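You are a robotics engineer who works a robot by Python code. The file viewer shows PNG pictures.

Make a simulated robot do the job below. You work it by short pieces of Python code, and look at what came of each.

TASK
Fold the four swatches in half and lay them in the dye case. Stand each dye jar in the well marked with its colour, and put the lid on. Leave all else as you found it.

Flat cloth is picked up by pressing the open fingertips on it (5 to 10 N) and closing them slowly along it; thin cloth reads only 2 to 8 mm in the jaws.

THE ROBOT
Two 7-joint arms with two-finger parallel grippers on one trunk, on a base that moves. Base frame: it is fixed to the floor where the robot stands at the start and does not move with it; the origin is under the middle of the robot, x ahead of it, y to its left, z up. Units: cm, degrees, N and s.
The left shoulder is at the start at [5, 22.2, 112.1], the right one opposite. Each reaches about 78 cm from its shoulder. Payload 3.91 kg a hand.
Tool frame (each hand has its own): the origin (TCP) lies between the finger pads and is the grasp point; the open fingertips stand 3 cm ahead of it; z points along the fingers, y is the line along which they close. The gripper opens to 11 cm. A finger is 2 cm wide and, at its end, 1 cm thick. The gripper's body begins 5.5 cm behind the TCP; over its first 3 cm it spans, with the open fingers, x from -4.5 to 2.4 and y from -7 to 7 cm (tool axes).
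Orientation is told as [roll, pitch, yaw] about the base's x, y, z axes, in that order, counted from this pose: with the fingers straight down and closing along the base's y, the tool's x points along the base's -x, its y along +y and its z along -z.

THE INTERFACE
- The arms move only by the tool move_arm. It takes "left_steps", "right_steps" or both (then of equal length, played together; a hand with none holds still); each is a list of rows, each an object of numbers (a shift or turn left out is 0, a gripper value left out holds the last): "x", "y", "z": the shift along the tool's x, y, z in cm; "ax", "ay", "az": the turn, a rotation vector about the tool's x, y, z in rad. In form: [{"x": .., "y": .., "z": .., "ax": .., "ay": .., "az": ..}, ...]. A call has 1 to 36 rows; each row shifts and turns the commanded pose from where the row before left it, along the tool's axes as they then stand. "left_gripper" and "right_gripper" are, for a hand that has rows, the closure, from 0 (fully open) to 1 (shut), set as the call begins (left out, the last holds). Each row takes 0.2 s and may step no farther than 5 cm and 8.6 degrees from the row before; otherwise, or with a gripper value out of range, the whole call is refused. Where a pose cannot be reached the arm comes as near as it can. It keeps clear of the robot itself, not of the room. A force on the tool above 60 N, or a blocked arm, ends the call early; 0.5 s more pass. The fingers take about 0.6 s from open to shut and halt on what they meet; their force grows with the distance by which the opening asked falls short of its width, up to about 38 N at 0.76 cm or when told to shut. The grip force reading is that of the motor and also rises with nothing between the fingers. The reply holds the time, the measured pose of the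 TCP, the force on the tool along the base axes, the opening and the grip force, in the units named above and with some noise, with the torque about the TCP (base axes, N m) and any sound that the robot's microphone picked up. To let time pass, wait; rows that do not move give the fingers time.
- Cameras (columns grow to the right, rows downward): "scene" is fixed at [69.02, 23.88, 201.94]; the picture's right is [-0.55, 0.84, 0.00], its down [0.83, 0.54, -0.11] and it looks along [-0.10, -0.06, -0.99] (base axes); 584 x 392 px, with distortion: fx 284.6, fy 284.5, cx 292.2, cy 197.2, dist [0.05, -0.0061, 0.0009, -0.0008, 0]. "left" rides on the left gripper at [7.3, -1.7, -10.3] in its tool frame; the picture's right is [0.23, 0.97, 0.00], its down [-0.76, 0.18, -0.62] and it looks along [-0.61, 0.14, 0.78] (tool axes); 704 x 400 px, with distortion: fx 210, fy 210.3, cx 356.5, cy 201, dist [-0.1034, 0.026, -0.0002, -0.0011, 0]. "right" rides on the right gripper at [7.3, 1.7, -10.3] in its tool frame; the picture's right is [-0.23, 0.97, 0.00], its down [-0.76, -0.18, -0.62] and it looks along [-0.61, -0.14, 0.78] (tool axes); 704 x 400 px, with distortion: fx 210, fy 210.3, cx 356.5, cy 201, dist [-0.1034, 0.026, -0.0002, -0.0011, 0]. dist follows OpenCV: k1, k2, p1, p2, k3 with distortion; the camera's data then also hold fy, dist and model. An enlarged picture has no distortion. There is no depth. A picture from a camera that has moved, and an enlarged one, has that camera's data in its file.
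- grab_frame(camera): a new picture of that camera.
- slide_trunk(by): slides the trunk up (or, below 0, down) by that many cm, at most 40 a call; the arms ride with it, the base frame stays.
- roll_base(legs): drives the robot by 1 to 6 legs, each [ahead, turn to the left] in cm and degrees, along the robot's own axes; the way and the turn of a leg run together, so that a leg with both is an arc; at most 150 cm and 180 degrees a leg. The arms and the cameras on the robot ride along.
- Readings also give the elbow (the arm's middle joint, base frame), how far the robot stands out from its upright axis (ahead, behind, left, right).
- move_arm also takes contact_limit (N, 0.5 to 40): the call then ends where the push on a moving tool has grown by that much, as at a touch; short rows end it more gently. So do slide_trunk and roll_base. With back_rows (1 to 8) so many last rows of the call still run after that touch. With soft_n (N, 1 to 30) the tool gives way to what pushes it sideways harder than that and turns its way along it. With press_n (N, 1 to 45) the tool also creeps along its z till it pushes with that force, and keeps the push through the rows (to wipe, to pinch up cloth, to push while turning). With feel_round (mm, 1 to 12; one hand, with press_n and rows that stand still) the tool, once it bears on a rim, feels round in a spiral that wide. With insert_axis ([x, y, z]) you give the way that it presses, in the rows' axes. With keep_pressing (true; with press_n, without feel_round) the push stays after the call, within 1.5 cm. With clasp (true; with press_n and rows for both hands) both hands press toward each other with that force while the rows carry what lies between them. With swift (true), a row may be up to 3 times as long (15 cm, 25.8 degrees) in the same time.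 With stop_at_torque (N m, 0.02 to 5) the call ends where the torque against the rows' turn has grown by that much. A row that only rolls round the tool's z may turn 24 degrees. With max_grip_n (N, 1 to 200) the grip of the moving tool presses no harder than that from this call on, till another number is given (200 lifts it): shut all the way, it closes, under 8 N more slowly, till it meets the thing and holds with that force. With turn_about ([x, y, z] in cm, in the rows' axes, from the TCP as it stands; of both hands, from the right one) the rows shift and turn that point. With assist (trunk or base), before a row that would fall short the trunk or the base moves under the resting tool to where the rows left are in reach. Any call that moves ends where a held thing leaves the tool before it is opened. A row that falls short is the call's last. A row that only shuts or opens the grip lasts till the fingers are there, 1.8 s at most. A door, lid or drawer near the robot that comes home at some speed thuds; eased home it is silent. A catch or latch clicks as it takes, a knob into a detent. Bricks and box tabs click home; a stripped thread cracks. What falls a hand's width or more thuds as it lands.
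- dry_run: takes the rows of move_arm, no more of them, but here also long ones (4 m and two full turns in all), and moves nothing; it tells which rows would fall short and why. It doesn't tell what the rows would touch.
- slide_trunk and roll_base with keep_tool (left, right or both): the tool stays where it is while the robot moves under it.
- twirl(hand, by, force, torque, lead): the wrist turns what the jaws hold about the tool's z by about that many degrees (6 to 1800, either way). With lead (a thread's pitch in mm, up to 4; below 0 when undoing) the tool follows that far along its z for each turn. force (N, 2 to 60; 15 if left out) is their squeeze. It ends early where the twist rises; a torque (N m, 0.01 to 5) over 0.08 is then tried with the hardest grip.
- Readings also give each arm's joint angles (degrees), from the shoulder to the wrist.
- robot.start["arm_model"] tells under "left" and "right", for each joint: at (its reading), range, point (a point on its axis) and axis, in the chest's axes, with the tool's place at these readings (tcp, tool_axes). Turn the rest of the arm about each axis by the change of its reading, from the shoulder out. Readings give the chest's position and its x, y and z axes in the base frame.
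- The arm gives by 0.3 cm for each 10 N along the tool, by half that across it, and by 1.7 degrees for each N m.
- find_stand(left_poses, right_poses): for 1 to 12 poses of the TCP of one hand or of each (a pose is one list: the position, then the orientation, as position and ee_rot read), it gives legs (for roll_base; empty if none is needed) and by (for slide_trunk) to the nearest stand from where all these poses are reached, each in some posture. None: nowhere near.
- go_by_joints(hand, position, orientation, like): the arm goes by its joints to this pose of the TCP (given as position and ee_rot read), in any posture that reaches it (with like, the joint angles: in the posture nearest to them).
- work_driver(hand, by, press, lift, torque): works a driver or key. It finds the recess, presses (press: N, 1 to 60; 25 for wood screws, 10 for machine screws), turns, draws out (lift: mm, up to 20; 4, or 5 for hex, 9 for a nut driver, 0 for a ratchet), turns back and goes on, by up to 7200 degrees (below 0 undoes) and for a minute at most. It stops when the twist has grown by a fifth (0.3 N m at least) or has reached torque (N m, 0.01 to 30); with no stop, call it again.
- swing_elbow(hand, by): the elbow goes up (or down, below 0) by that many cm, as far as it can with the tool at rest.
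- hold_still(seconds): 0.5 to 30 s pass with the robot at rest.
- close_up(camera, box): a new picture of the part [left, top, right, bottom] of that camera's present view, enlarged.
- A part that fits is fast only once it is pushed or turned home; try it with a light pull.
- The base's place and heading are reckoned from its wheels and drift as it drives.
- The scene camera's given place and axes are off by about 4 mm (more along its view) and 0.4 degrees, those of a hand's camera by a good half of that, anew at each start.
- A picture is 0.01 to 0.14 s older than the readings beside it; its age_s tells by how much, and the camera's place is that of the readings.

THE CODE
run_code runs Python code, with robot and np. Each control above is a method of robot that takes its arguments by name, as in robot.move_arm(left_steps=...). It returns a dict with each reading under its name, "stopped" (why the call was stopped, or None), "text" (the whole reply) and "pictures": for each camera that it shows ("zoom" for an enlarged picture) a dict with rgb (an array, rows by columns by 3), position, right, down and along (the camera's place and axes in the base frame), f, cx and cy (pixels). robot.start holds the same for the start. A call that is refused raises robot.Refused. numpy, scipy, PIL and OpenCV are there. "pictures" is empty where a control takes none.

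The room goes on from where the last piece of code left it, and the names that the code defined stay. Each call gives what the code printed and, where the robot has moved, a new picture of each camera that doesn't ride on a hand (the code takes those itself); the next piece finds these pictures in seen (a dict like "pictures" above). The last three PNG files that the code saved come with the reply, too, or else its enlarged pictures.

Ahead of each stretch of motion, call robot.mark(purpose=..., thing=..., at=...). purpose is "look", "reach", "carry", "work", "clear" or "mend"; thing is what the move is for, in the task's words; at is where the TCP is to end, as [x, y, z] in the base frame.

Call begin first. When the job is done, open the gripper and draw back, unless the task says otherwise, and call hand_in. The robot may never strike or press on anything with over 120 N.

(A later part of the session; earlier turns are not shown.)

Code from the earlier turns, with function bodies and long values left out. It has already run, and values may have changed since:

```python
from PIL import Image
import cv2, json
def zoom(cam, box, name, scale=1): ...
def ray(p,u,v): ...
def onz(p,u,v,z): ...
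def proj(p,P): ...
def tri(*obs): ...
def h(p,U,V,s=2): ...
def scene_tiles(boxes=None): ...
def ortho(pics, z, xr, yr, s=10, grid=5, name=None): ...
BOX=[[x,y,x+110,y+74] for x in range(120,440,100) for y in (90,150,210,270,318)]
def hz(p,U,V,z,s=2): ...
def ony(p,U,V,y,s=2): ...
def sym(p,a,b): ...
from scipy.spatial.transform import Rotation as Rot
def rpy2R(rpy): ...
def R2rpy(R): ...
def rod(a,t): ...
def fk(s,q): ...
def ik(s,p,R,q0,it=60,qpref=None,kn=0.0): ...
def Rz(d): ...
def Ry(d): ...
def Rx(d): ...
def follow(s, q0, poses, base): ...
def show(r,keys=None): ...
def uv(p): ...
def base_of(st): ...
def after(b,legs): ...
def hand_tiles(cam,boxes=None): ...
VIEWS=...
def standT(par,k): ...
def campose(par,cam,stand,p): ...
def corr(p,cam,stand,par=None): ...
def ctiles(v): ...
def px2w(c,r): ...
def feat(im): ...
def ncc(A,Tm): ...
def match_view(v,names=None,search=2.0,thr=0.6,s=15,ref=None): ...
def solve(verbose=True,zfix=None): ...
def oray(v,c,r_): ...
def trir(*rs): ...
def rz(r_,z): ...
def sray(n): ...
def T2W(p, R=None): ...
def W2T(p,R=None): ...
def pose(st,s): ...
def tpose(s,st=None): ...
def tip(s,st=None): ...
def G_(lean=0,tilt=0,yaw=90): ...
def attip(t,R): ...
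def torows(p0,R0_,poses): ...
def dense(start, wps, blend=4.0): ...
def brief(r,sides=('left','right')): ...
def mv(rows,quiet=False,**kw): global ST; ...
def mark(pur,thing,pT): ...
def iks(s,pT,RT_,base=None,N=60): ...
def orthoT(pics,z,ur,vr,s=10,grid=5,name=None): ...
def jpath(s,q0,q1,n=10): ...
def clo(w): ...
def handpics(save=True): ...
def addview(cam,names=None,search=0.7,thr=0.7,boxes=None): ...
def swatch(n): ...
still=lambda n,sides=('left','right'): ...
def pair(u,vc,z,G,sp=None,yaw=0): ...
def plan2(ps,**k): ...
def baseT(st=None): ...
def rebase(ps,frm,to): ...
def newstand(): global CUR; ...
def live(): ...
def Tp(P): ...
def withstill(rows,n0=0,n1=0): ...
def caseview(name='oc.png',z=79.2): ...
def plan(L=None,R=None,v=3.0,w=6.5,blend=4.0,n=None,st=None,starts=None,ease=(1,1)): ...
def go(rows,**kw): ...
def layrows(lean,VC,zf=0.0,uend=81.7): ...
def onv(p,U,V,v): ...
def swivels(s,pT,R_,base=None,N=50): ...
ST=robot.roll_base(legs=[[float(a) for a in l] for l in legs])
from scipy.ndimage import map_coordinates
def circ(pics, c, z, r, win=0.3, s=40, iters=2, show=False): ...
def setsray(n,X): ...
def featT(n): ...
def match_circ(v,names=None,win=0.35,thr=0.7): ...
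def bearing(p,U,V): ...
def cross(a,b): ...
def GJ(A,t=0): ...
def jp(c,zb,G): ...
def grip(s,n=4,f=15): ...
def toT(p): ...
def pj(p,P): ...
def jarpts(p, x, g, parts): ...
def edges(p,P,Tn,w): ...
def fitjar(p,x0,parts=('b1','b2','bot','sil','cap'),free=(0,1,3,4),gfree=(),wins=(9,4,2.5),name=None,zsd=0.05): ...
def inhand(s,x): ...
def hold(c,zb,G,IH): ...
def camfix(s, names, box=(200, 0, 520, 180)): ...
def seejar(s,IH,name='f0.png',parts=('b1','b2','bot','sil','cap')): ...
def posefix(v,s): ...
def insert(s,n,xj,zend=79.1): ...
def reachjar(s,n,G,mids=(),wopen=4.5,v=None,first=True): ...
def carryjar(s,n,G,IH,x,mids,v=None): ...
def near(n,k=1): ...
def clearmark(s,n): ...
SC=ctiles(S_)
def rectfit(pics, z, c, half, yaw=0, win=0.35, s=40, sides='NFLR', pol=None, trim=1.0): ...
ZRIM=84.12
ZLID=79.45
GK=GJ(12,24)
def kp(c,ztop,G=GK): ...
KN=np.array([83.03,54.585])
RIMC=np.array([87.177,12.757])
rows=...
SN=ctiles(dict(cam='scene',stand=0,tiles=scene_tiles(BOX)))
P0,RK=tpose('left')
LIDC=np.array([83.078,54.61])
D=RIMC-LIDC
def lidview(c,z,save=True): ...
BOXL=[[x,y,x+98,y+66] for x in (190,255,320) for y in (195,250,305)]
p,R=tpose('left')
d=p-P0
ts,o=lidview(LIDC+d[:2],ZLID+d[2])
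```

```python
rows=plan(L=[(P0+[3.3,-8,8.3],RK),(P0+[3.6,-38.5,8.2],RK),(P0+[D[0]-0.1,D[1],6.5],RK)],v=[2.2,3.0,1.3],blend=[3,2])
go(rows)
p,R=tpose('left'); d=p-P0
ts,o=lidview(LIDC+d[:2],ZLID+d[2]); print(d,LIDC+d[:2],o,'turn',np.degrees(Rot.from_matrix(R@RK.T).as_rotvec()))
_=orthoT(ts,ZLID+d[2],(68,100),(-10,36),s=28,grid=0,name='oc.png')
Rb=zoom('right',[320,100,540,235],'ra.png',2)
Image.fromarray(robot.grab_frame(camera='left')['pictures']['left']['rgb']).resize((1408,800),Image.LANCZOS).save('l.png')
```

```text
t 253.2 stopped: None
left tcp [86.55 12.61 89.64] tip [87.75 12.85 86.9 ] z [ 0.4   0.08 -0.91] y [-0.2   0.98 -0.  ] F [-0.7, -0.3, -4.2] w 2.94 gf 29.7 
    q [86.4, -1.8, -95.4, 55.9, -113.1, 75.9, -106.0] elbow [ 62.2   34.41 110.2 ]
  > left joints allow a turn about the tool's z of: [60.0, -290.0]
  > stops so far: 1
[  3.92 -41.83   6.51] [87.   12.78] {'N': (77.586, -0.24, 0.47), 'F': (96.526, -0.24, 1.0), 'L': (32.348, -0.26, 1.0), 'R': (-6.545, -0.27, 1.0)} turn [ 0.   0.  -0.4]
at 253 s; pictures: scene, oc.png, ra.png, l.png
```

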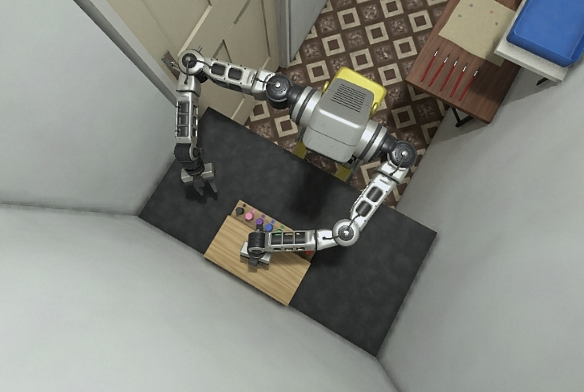

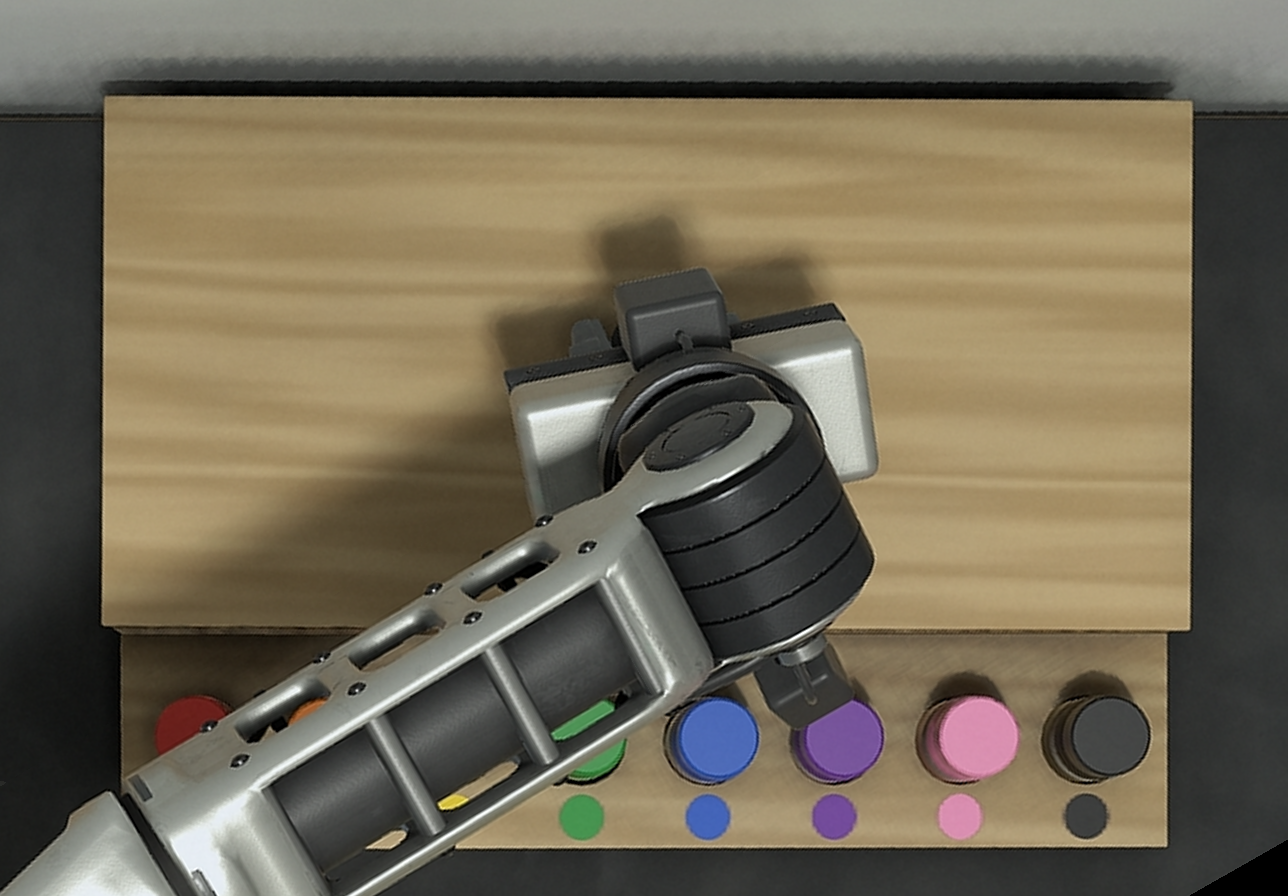

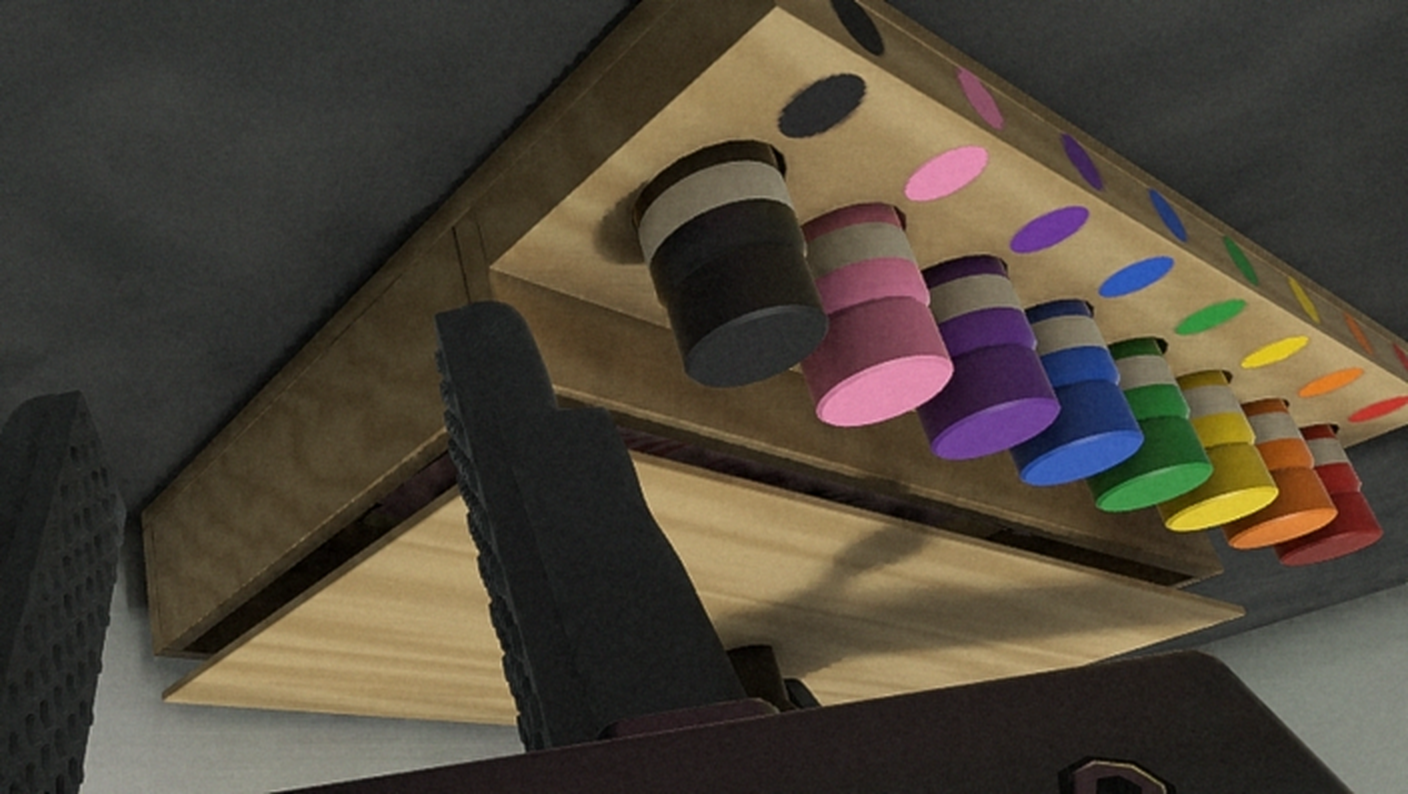

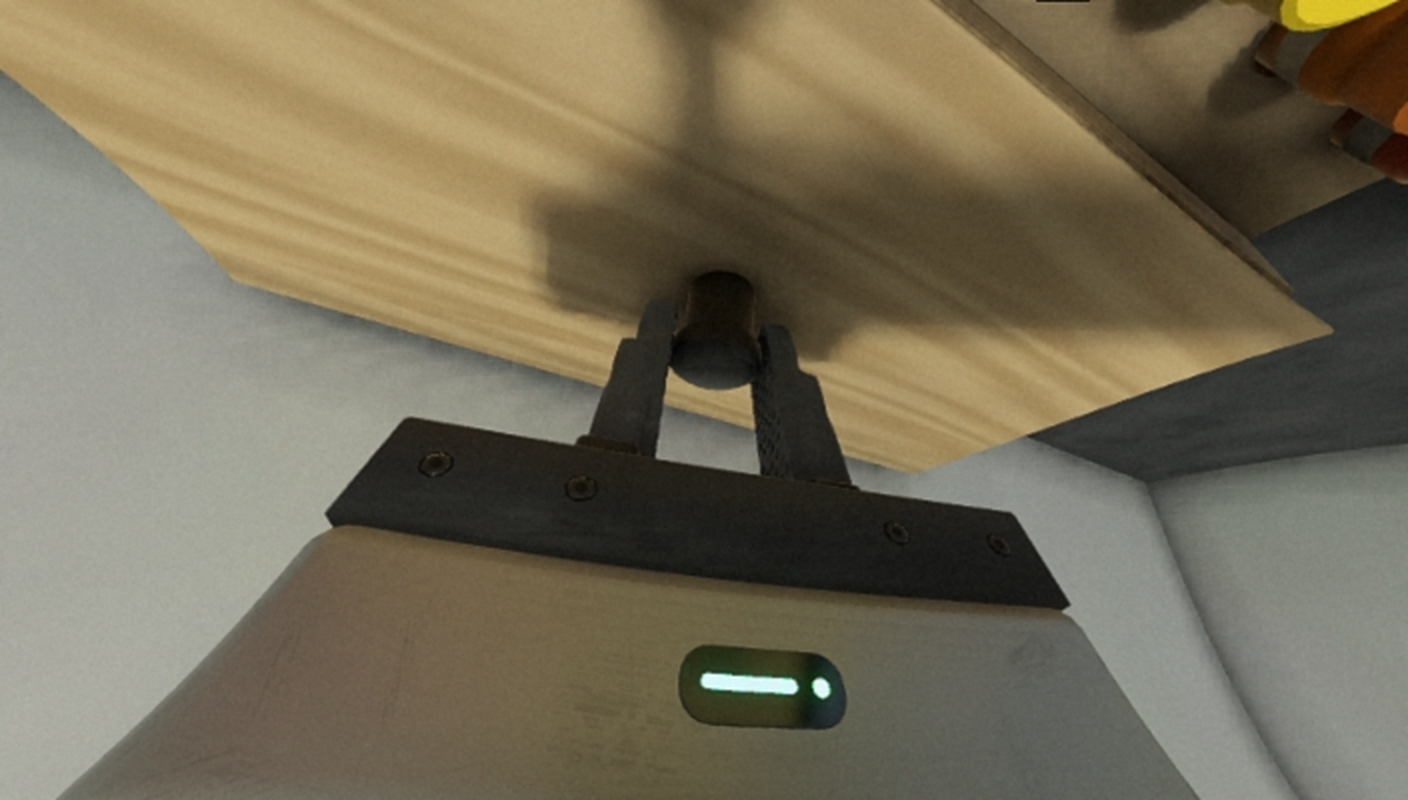

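```python
print(tpose('left'))
for i in range(3):
    ts,f=lidview(np.array([87.056,12.90]),85.96)
    print(f)
orthoT(ts,85.96,(72,102),(-12,38),20,5,'a.png')
zoom('right',[320,100,540,235],'b.png',2)
Image.fromarray(robot.grab_frame(camera='left')['pictures']['left']['rgb']).resize((1408,800)).save('c.png')
```

```text
(array([86.55, 12.61, 89.64]), array([[-0.89, -0.2 ,  0.4 ],
       [-0.18,  0.98,  0.08],
       [-0.41, -0.  , -0.91]]))
{'N': (77.587, -0.23, 0.5), 'F': (96.527, -0.24, 1.0), 'L': (32.348, -0.27, 1.0), 'R': (-6.544, -0.26, 1.0)}
{'N': (77.587, -0.23, 0.51), 'F': (96.527, -0.24, 1.0), 'L': (32.348, -0.27, 1.0), 'R': (-6.544, -0.26, 1.0)}
{'N': (77.587, -0.23, 0.47), 'F': (96.527, -0.24, 1.0), 'L': (32.348, -0.27, 1.0), 'R': (-6.544, -0.26, 1.0)}
at 253 s; pictures: a.png, b.png, c.png
```

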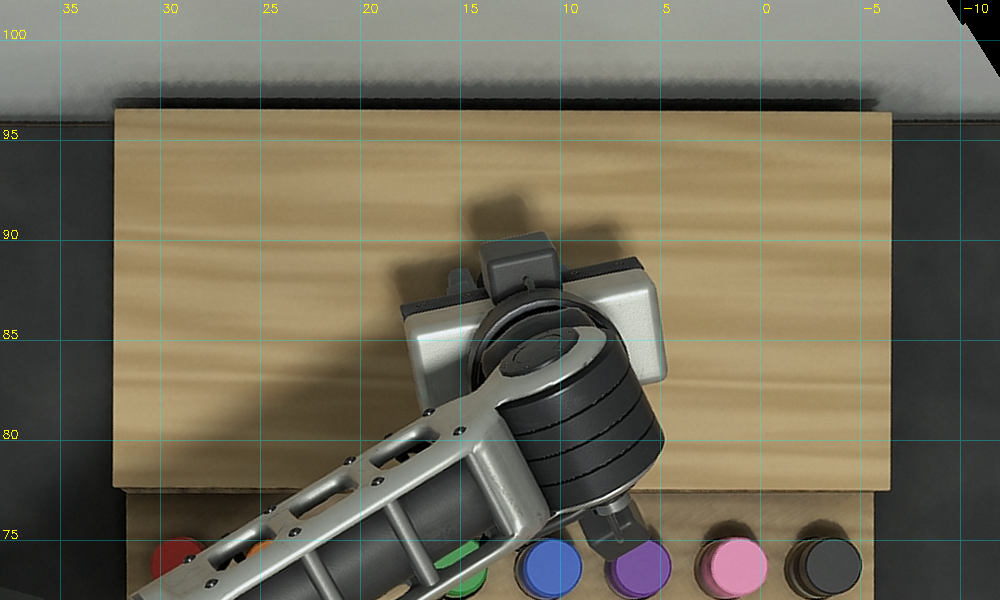

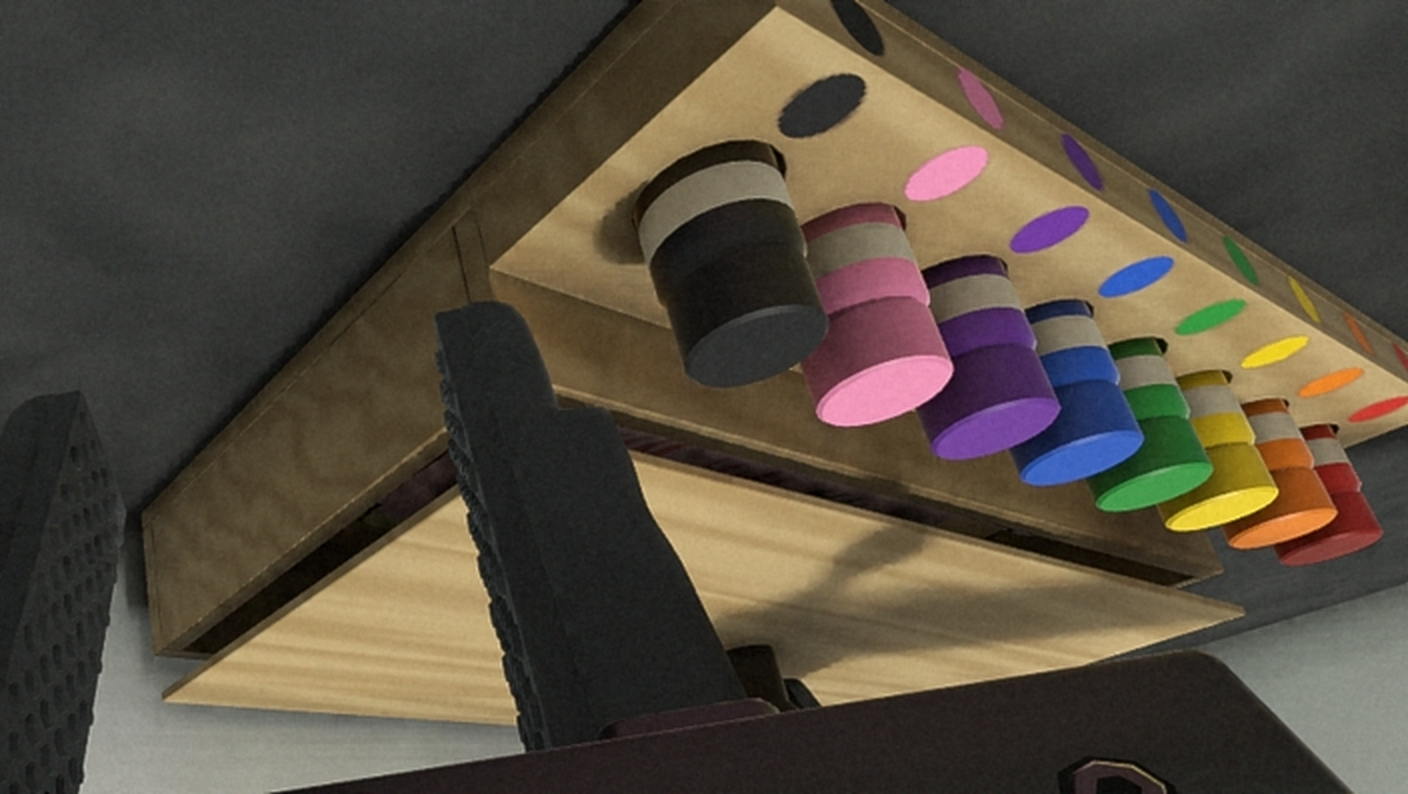

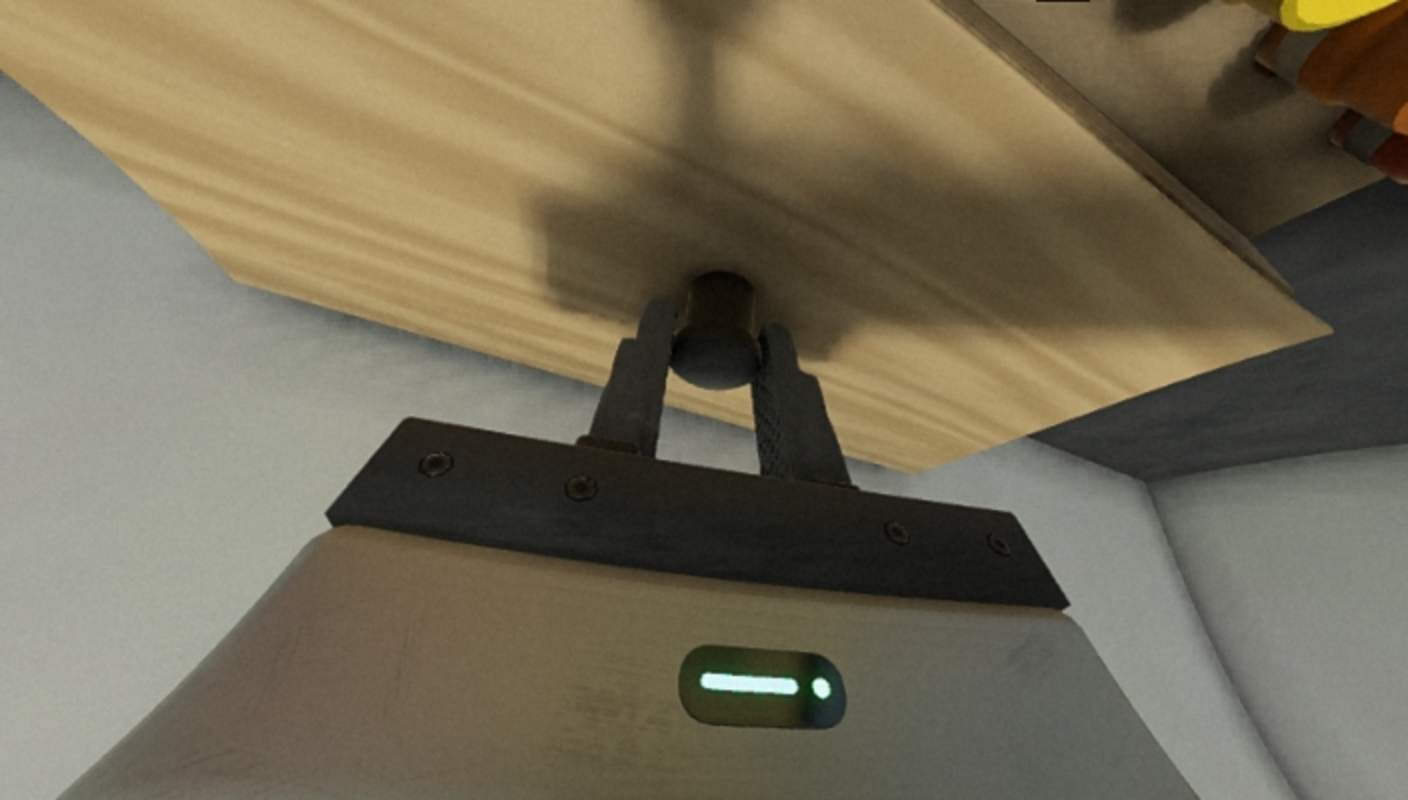

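```python
p,R=tpose('left')
K=np.array([87.056,12.90,p[2]])
def lp(f,dz):
    Q=Rz(0.34*f)
    return (K+Q@(p-K)+np.array([0.12*f,-0.145*f,dz]),Q@R)
poses=[lp(0.6,-0.1),lp(1,-0.3)]+[lp(1,-0.3-0.27*i) for i in range(1,7)]
rows={'left_steps':torows(p,R,poses)}
print(poses[-1][0]); print(np.round(Rz(0.34),4))
mark('carry','lid',[86.67,12.47,88.18])
go(rows,contact_limit=8)
print(ST['text'][:600]); print(tpose('left')[0])
zoom('right',[320,100,540,235],'b.png',2)
```

```text
[86.67 12.47 87.72]
[[ 1.   -0.01  0.  ]
 [ 0.01  1.    0.  ]
 [ 0.    0.    1.  ]]
t 255.5 stopped: stopped in row 8 (left hand): the force on the tool changed by as much as was asked; the commanded pose now lies on the row's line, as far along as the tool got
left tcp [86.7  12.45 88.23] tip [87.89 12.7  85.49] z [ 0.4   0.08 -0.91] y [-0.21  0.98 -0.  ] F [-0.6, 0.1, -3.1] w 2.94 gf 29.7 
    q [85.0, -2.7, -96.2, 53.9, -113.7, 74.5, -105.8] elbow [ 62.06  33.82 109.5 ]
  > left joints allow a turn about the tool's z of: [70.0, -290.0]
  > stops so far: 1
  > stopped in row 8 (left hand): the force on the tool changed by as much as was asked; the commanded pose now lies on the row's line, as far along as the tool got
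time_s: 255.5
left_position: [86.02, 18.21, 88.23]
left_ee_rot: [-0.2, -24.0, 15.7]
left_force: [-0.6, 0.1, -3.1]
left_ft_torque: [-0.22, 0.07, -0.05]
left_grip_width: 2.94
left_gripper_force: 29.7
left_joint angles: [85.0, -2.7, -96.2, 53.9, -113.7, 74.5, -105.8]
left_elbow: [60.1, 38.0, 109.5]
right_position: [73.21, -13.11, 92.52]
right_ee_rot: [0.0, -30.1, 46.0]
right_force: [1.7, -1.7, 0.0]
right_ft_torque: [0.14, 0.05, 0.15]
right_grip_width: 4.38
right_gripper_force: 0.1
right_joint angles: [84.7, 81.1, -90.5, 109.3, 96.0, -55.8, -17.5]
right_elbow: [41.1, -33.2, 111.6]
left joints allo
[86.7  12.45 88.23]
at 256 s; pictures: scene, b.png
```

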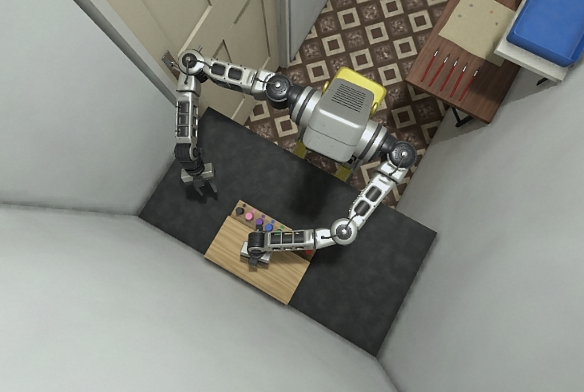

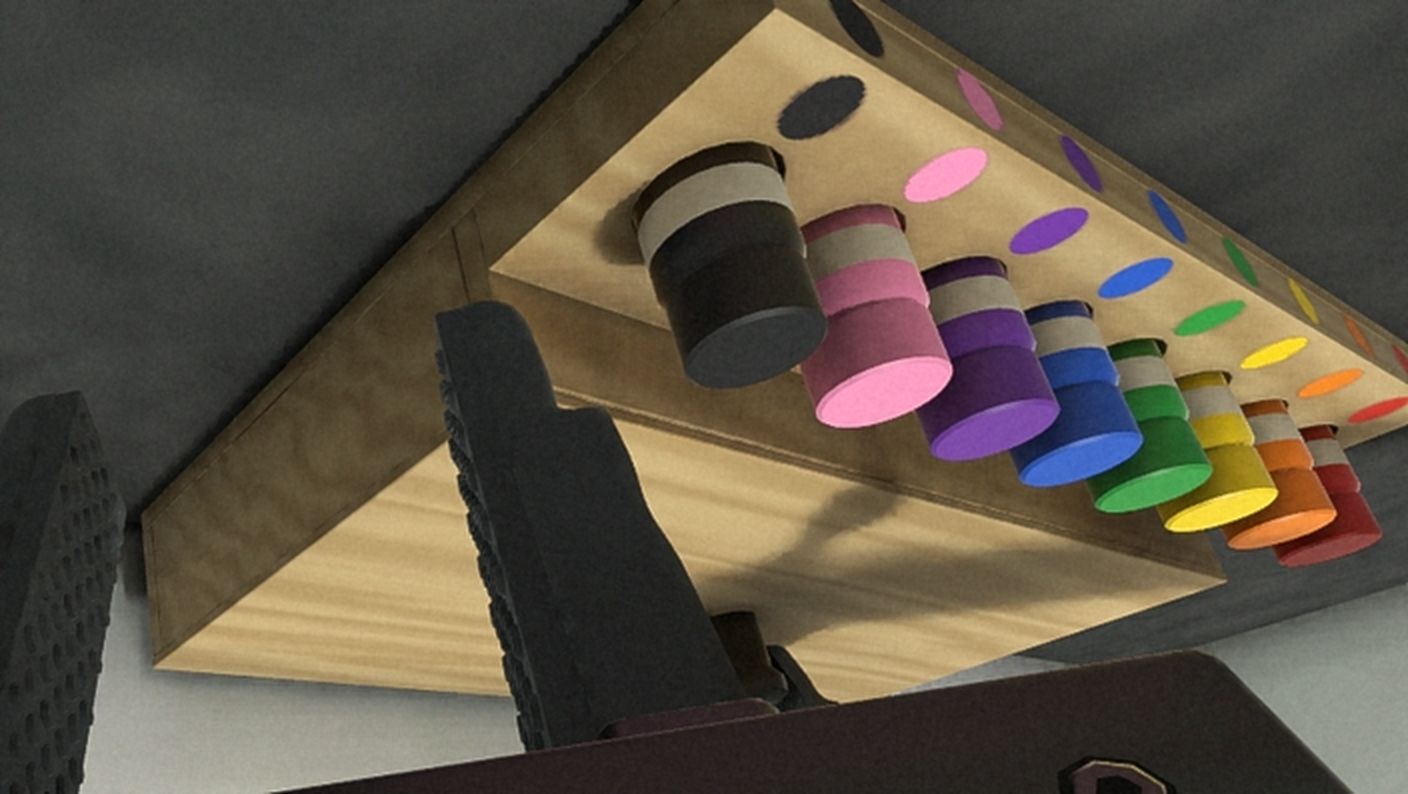

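```python
p,R=tpose('left')
ax=[round(float(a),4) for a in R.T@np.array([0,0,-1.])]
mark('work','lid',[86.7,12.45,88.0])
mv(still(5,('left',)),press_n=14,insert_axis=ax)
print(ST['text'][:700]); print(tpose('left')[0])
zoom('right',[320,100,540,235],'b.png',2)
ts,f=lidview(RIMC,84.52); print(f)
orthoT(ts,84.52,(66,102),(-12,38),20,5,'a.png')
```

```text
t 256.7 stopped: None
left tcp [86.69 12.45 88.23] tip [87.9 12.7 85.5] z [ 0.4   0.08 -0.91] y [-0.21  0.98 -0.  ] F [1.7, 0.9, 10.8] w 2.94 gf 29.7 
    q [85.0, -2.8, -96.3, 54.0, -114.1, 74.3, -105.6] elbow [ 62.06  33.82 109.4 ]
  > left joints allow a turn about the tool's z of: [70.0, -290.0]
  > stops so far: 1
time_s: 256.7
left_position: [86.01, 18.21, 88.23]
left_ee_rot: [-0.2, -24.4, 15.7]
left_force: [1.7, 0.9, 10.8]
left_mean force: [0.89, 0.62, 8.53]
left_ft_torque: [-0.05, 0.15, -0.08]
left_grip_width: 2.94
left_gripper_force: 29.7
left_joint angles: [85.0, -2.8, -96.3, 54.0, -114.1, 74.3, -105.6]
left_elbow: [60.1, 38.0, 109.4]
right_position: [73.14, -13.11, 92.55]
right_ee_rot: [-0.1, -30.2, 46.1]
right_force: [1.6, -1.6, 0.3]
right_mean force: [1.6, -1.61, 0.24]
right_ft_torque: [0.12, 0.07, 0.13]
right_grip_width: 4.38
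right_gripper_force: 0.1
right_joint angles: [84.7, 81.1, -90.5, 109.3, 96.0, -55.8, -17.6]
right_elbow: [41.1, -33.2, 111.6]
left joints allow a turn about the tool's z
[86.69 12.45 88.23]
{'N': (77.447, 0.0, 0.26), 'F': (96.681, 0.27, 1.0), 'L': (32.178, 0.15, 1.0), 'R': (-6.733, 0.23, 1.0)}
at 257 s; pictures: scene, b.png, a.png
```

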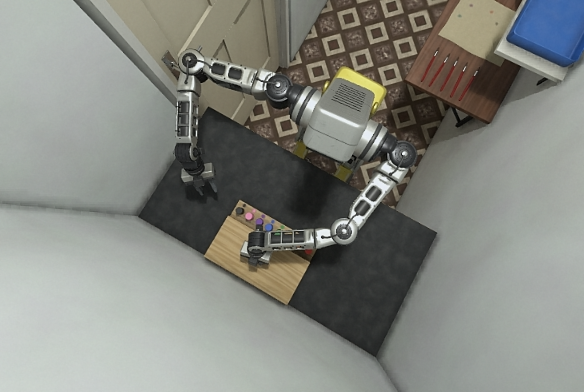

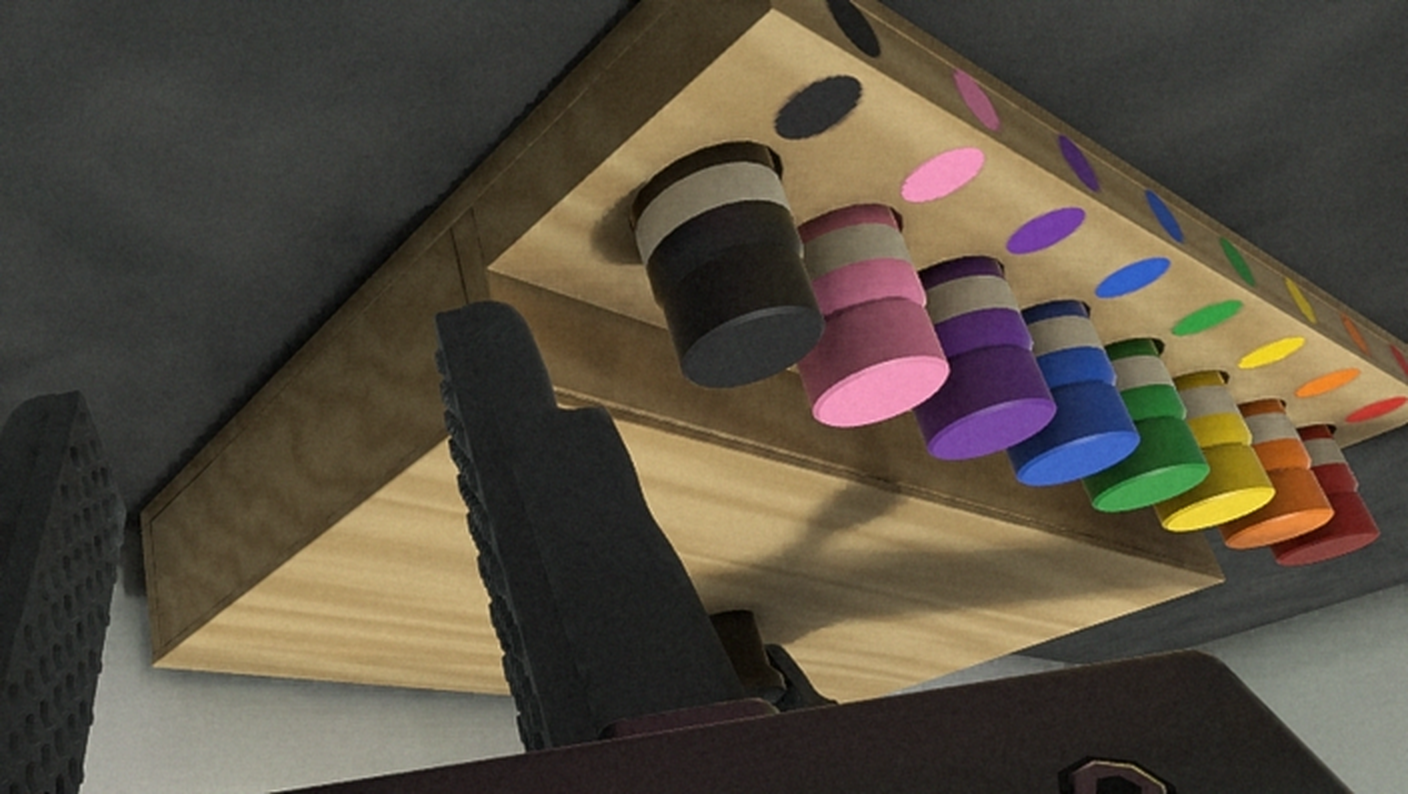

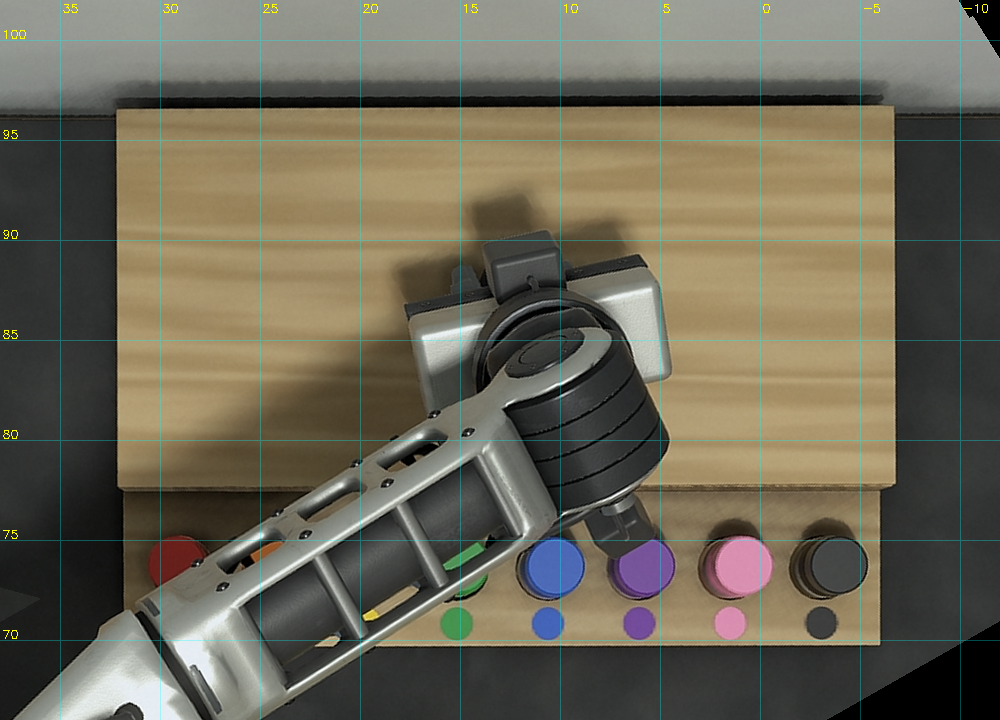

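```python
p,R=tpose('left'); pr,Rr=tpose('right')
p1=p+np.array([0,0,0.35])
end=np.array([68.,33.,101.])
rows=plan(L=[(p1+np.array([-0.6,0,8.0]),R),(end,GJ(0,24))],R=[(pr+np.array([-0.5,0,2.0]),Rr),(pr+np.array([-2,0.5,5.0]),Rr)],v=[2.0,3.5],starts={'left':(p1,R)})
rows['left_steps']=torows(p,R,[(p1,R),(p1,R)])+rows['left_steps']
rows['right_steps']=[{'x':0}]*2+rows['right_steps']
print(len(rows['left_steps']), robot.dry_run(**rows)['text'])
print(np.round([q for q,_ in plan.last['left']],1))
print(np.round(GJ(0,24),2))
```

```text
16 every row is in reach
[[ 86.6  12.5  89.2]
 [ 86.5  12.5  90.5]
 [ 86.4  12.5  92.5]
 [ 86.   12.7  94.5]
 [ 84.9  13.9  96.5]
 [ 83.1  15.9  97.3]
 [ 81.1  18.1  97.8]
 [ 79.1  20.4  98.3]
 [ 76.9  22.9  98.8]
 [ 74.7  25.4  99.4]
 [ 72.4  27.9  99.9]
 [ 70.2  30.5 100.5]
 [ 68.7  32.2 100.8]
 [ 68.   33.  101. ]]
[[-0.91  0.    0.41]
 [ 0.    1.    0.  ]
 [-0.41  0.   -0.91]]
at 257 s; pictures: scene
```

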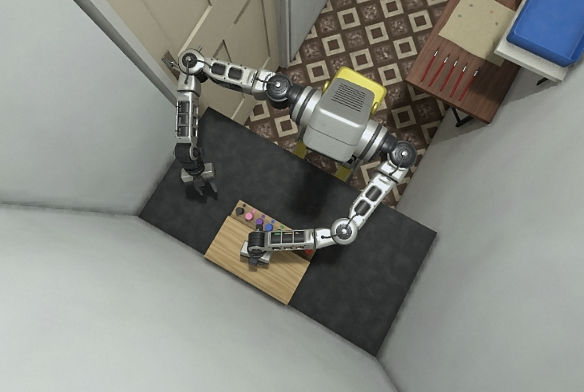

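```python
import cv2
pc=seen['scene']
def gp(px,py,z):
    Km=np.array([[284.6,0,292.2],[0,284.5,197.2],[0,0,1]])
    x,y=cv2.undistortPoints(np.array([[[px,py]]],float),Km,np.array([0.05,-0.0061,0.0009,-0.0008,0]))[0,0]
    d=x*np.array(pc['right'])+y*np.array(pc['down'])+np.array(pc['along']); o=np.array(pc['position'])
    return Rz(-3.55)@(o+d*(z-o[2])/d[2])
for q in [(437,232),(375,357),(138,215),(208,108)]: print(q,np.round(gp(*q,78),1))
```

```text
(437, 232) [40.4 73.7 78. ]
(375, 357) [98.  73.8 78. ]
(138, 215) [ 97.3 -41.2  78. ]
(208, 108) [ 41.5 -40.4  78. ]
at 257 s; pictures: none, as the robot has not moved
```

```python
end=np.array([72.,21.,102.])
rows=plan(L=[(p1+np.array([-0.6,0,8.5]),R),(end,R)],R=[(pr+np.array([0,0.2,2.0]),Rr),(pr+np.array([0,0.5,5.0]),Rr)],v=[2.2,3.5],starts={'left':(p1,R)})
rows['left_steps']=torows(p,R,[(p1,R),(p1,R)])+rows['left_steps']
rows['right_steps']=[{'x':0}]*2+rows['right_steps']
mark('clear','lid',end)
go(rows,left_gripper=0.0,right_gripper=0.0)
ts,f=lidview(RIMC,84.52); print(f)
orthoT(ts,84.52,(66,102),(-12,38),20,5,'a.png')
Image.fromarray(robot.grab_frame(camera='left')['pictures']['left']['rgb']).resize((1408,800),Image.LANCZOS).save('b.png')
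Image.fromarray(robot.grab_frame(camera='right')['pictures']['right']['rgb']).resize((1408,800),Image.LANCZOS).save('c.png')
```

```text
t 259.8 stopped: None
left tcp [ 72.    21.02 101.29] tip [73.21 21.25 98.55] z [ 0.4   0.08 -0.91] y [-0.21  0.98 -0.01] F [-0.2, 0.2, -2.0] w 11.01 gf 0.0 
    q [99.8, 24.9, -88.3, 109.5, -103.7, 94.9, -84.3] elbow [ 60.04  47.97 117.  ]
right tcp [ 71.98 -17.55  97.53] tip [ 73.1  -16.53  94.94] z [ 0.37  0.34 -0.86] y [-0.67  0.74 -0.  ] F [1.4, -1.2, 0.4] w 10.98 gf 0.0 
    q [89.0, 80.9, -85.6, 110.0, 98.5, -64.0, -15.2] elbow [ 38.77 -36.07 112.3 ]
  > left joints allow a turn about the tool's z of: [90.0, -260.0]
  > right joints allow a turn about the tool's z of: [180.0, -150.0]
  > stops so far: 1
{'N': (77.743, 0.27, 0.69), 'F': (96.68, 0.27, 1.0), 'L': (32.177, 0.17, 1.0), 'R': (-6.733, 0.23, 1.0)}
at 260 s; pictures: scene, a.png, b.png, c.png
```

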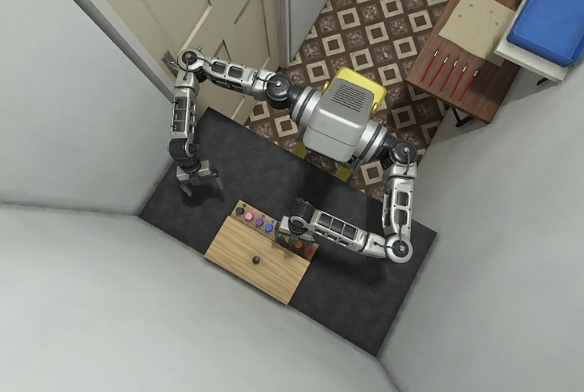

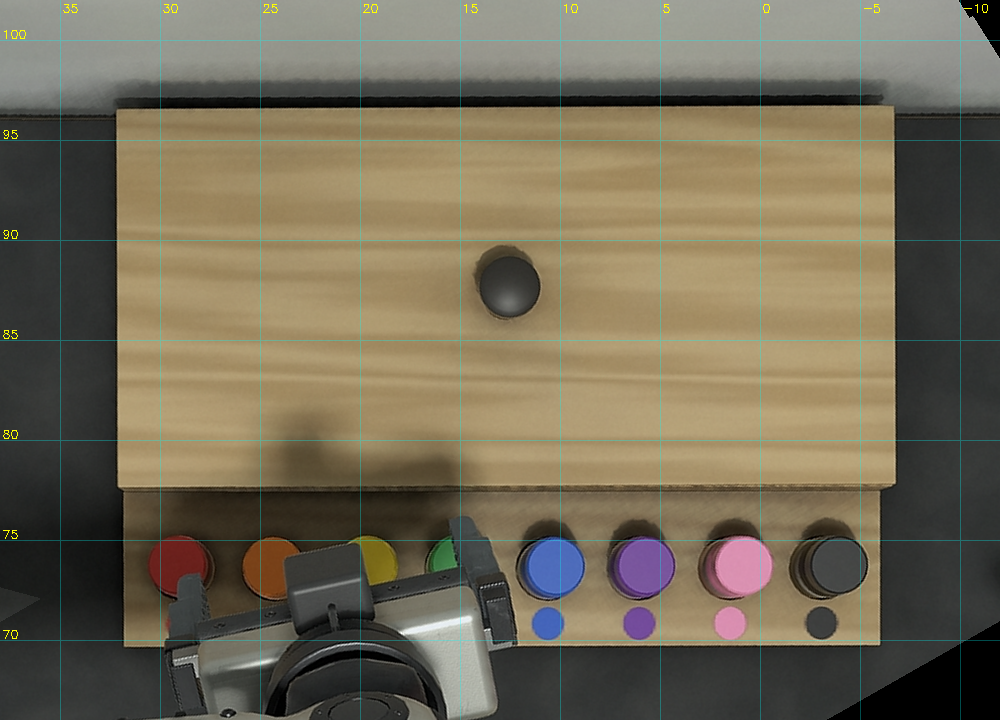

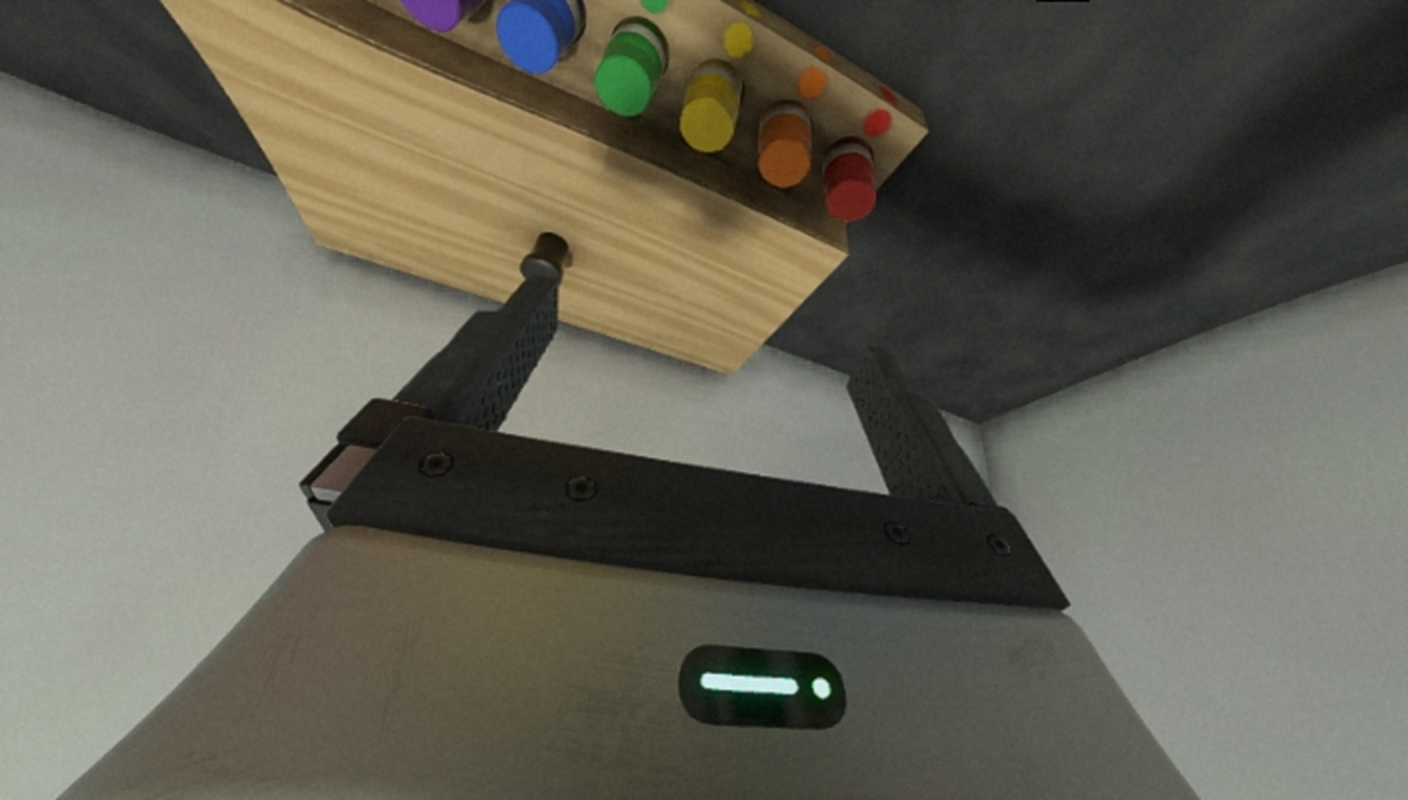

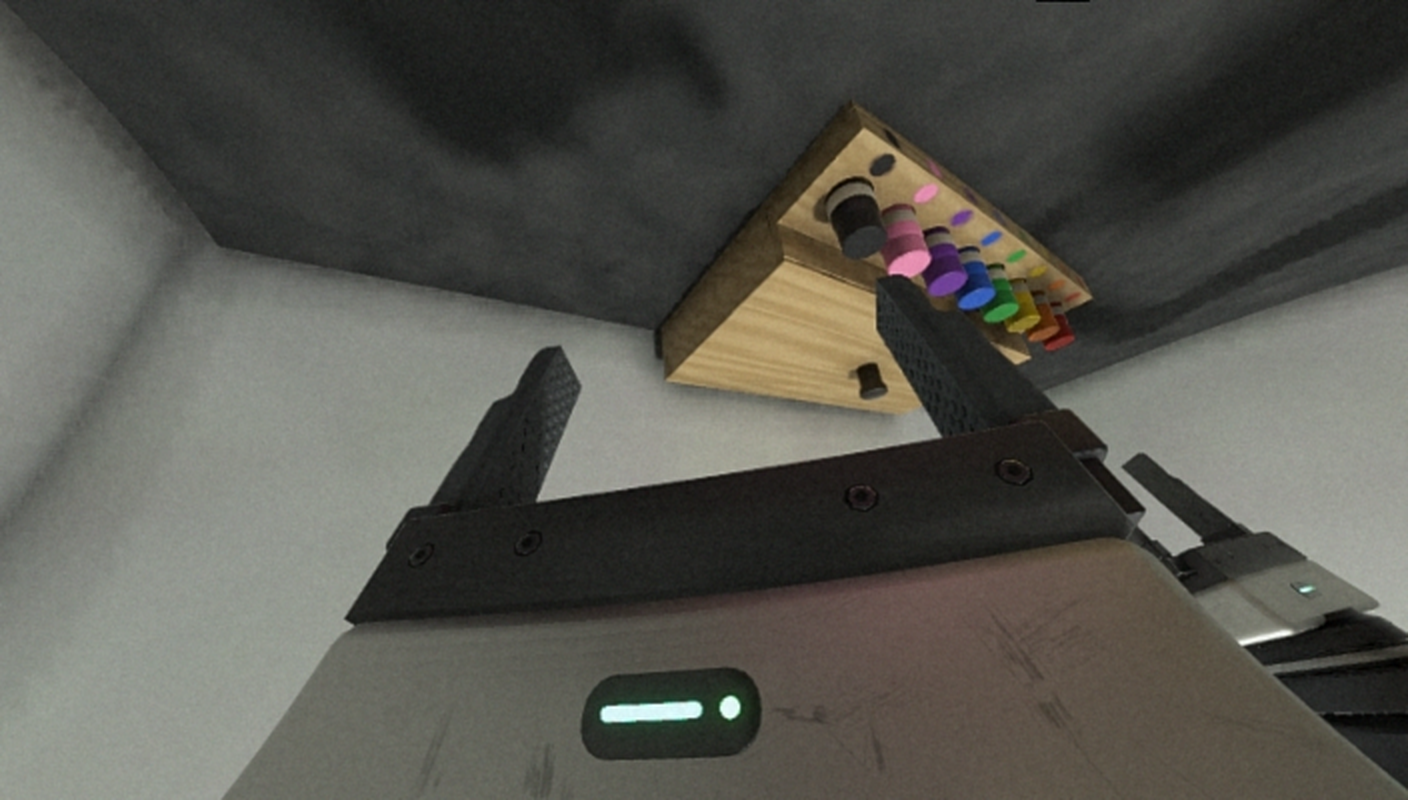

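```python
a=robot.start['pictures']['scene']['rgb']; b=robot.grab_frame(camera='scene')['pictures']['scene']['rgb']
Image.fromarray(np.vstack([a,b])).resize((1168,1568),Image.LANCZOS).save('a.png')
```

```text
at 260 s; pictures: a.png
```

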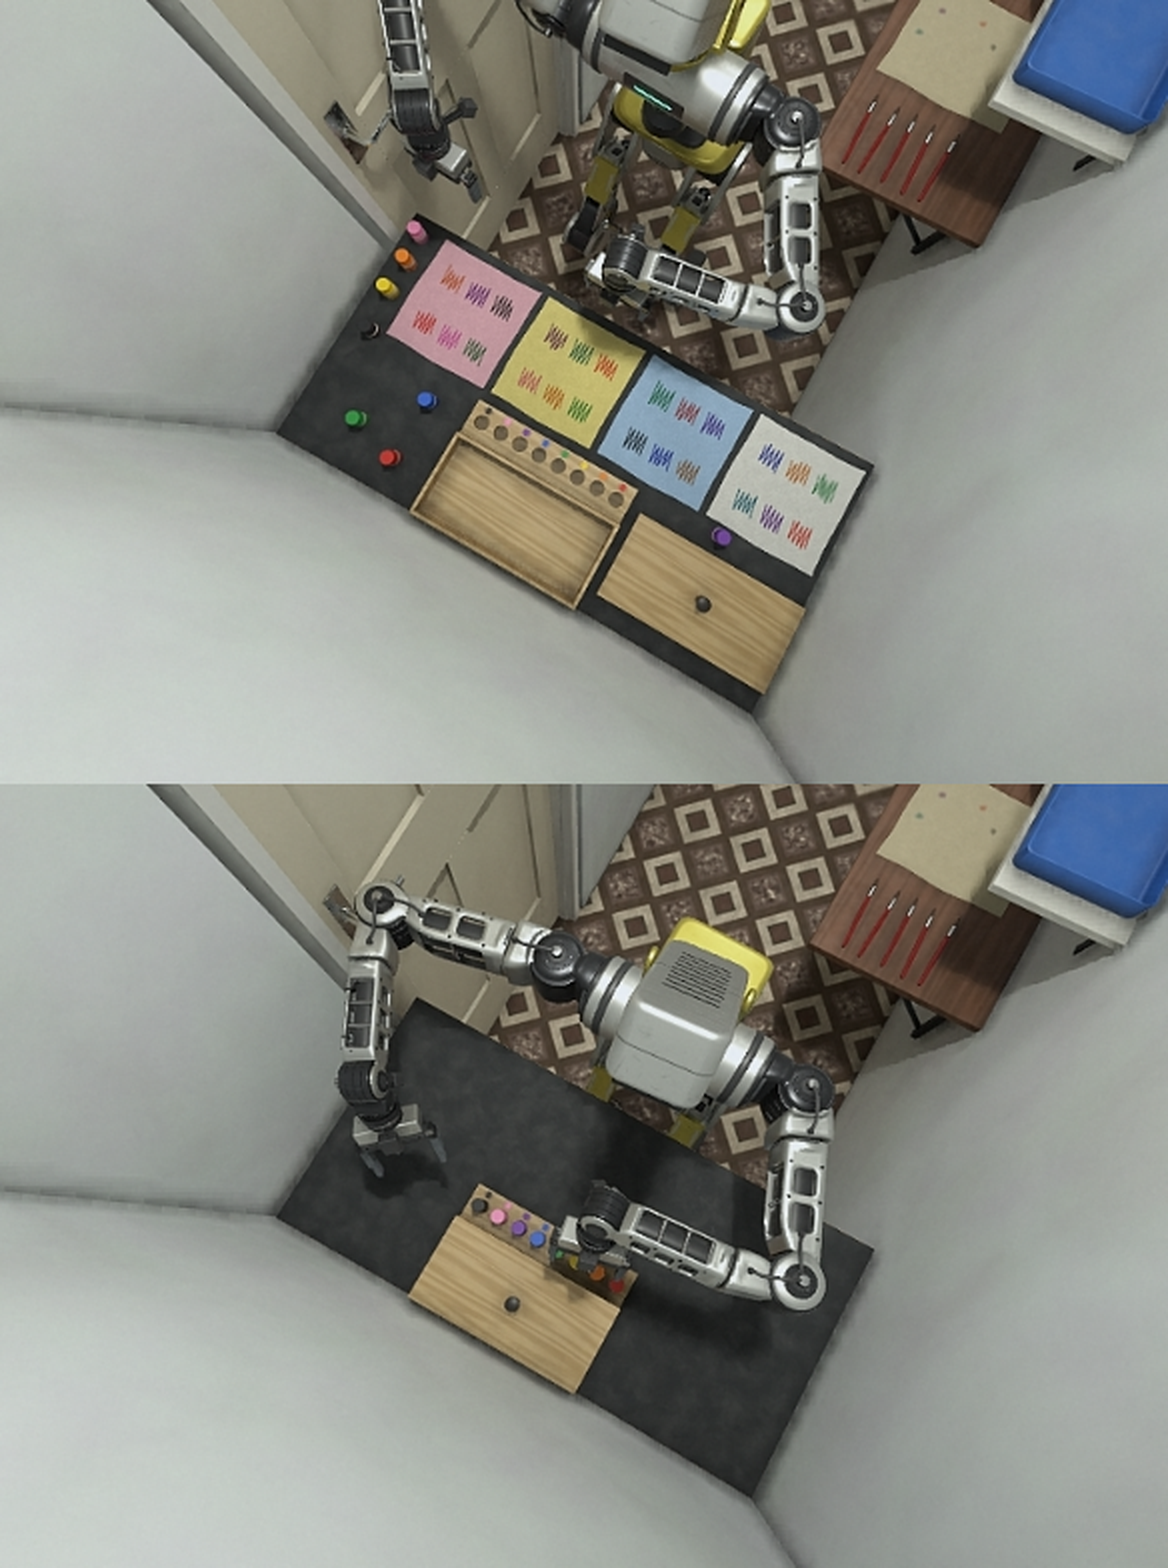

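Request:
hand_in()

```text
Handed in.
```

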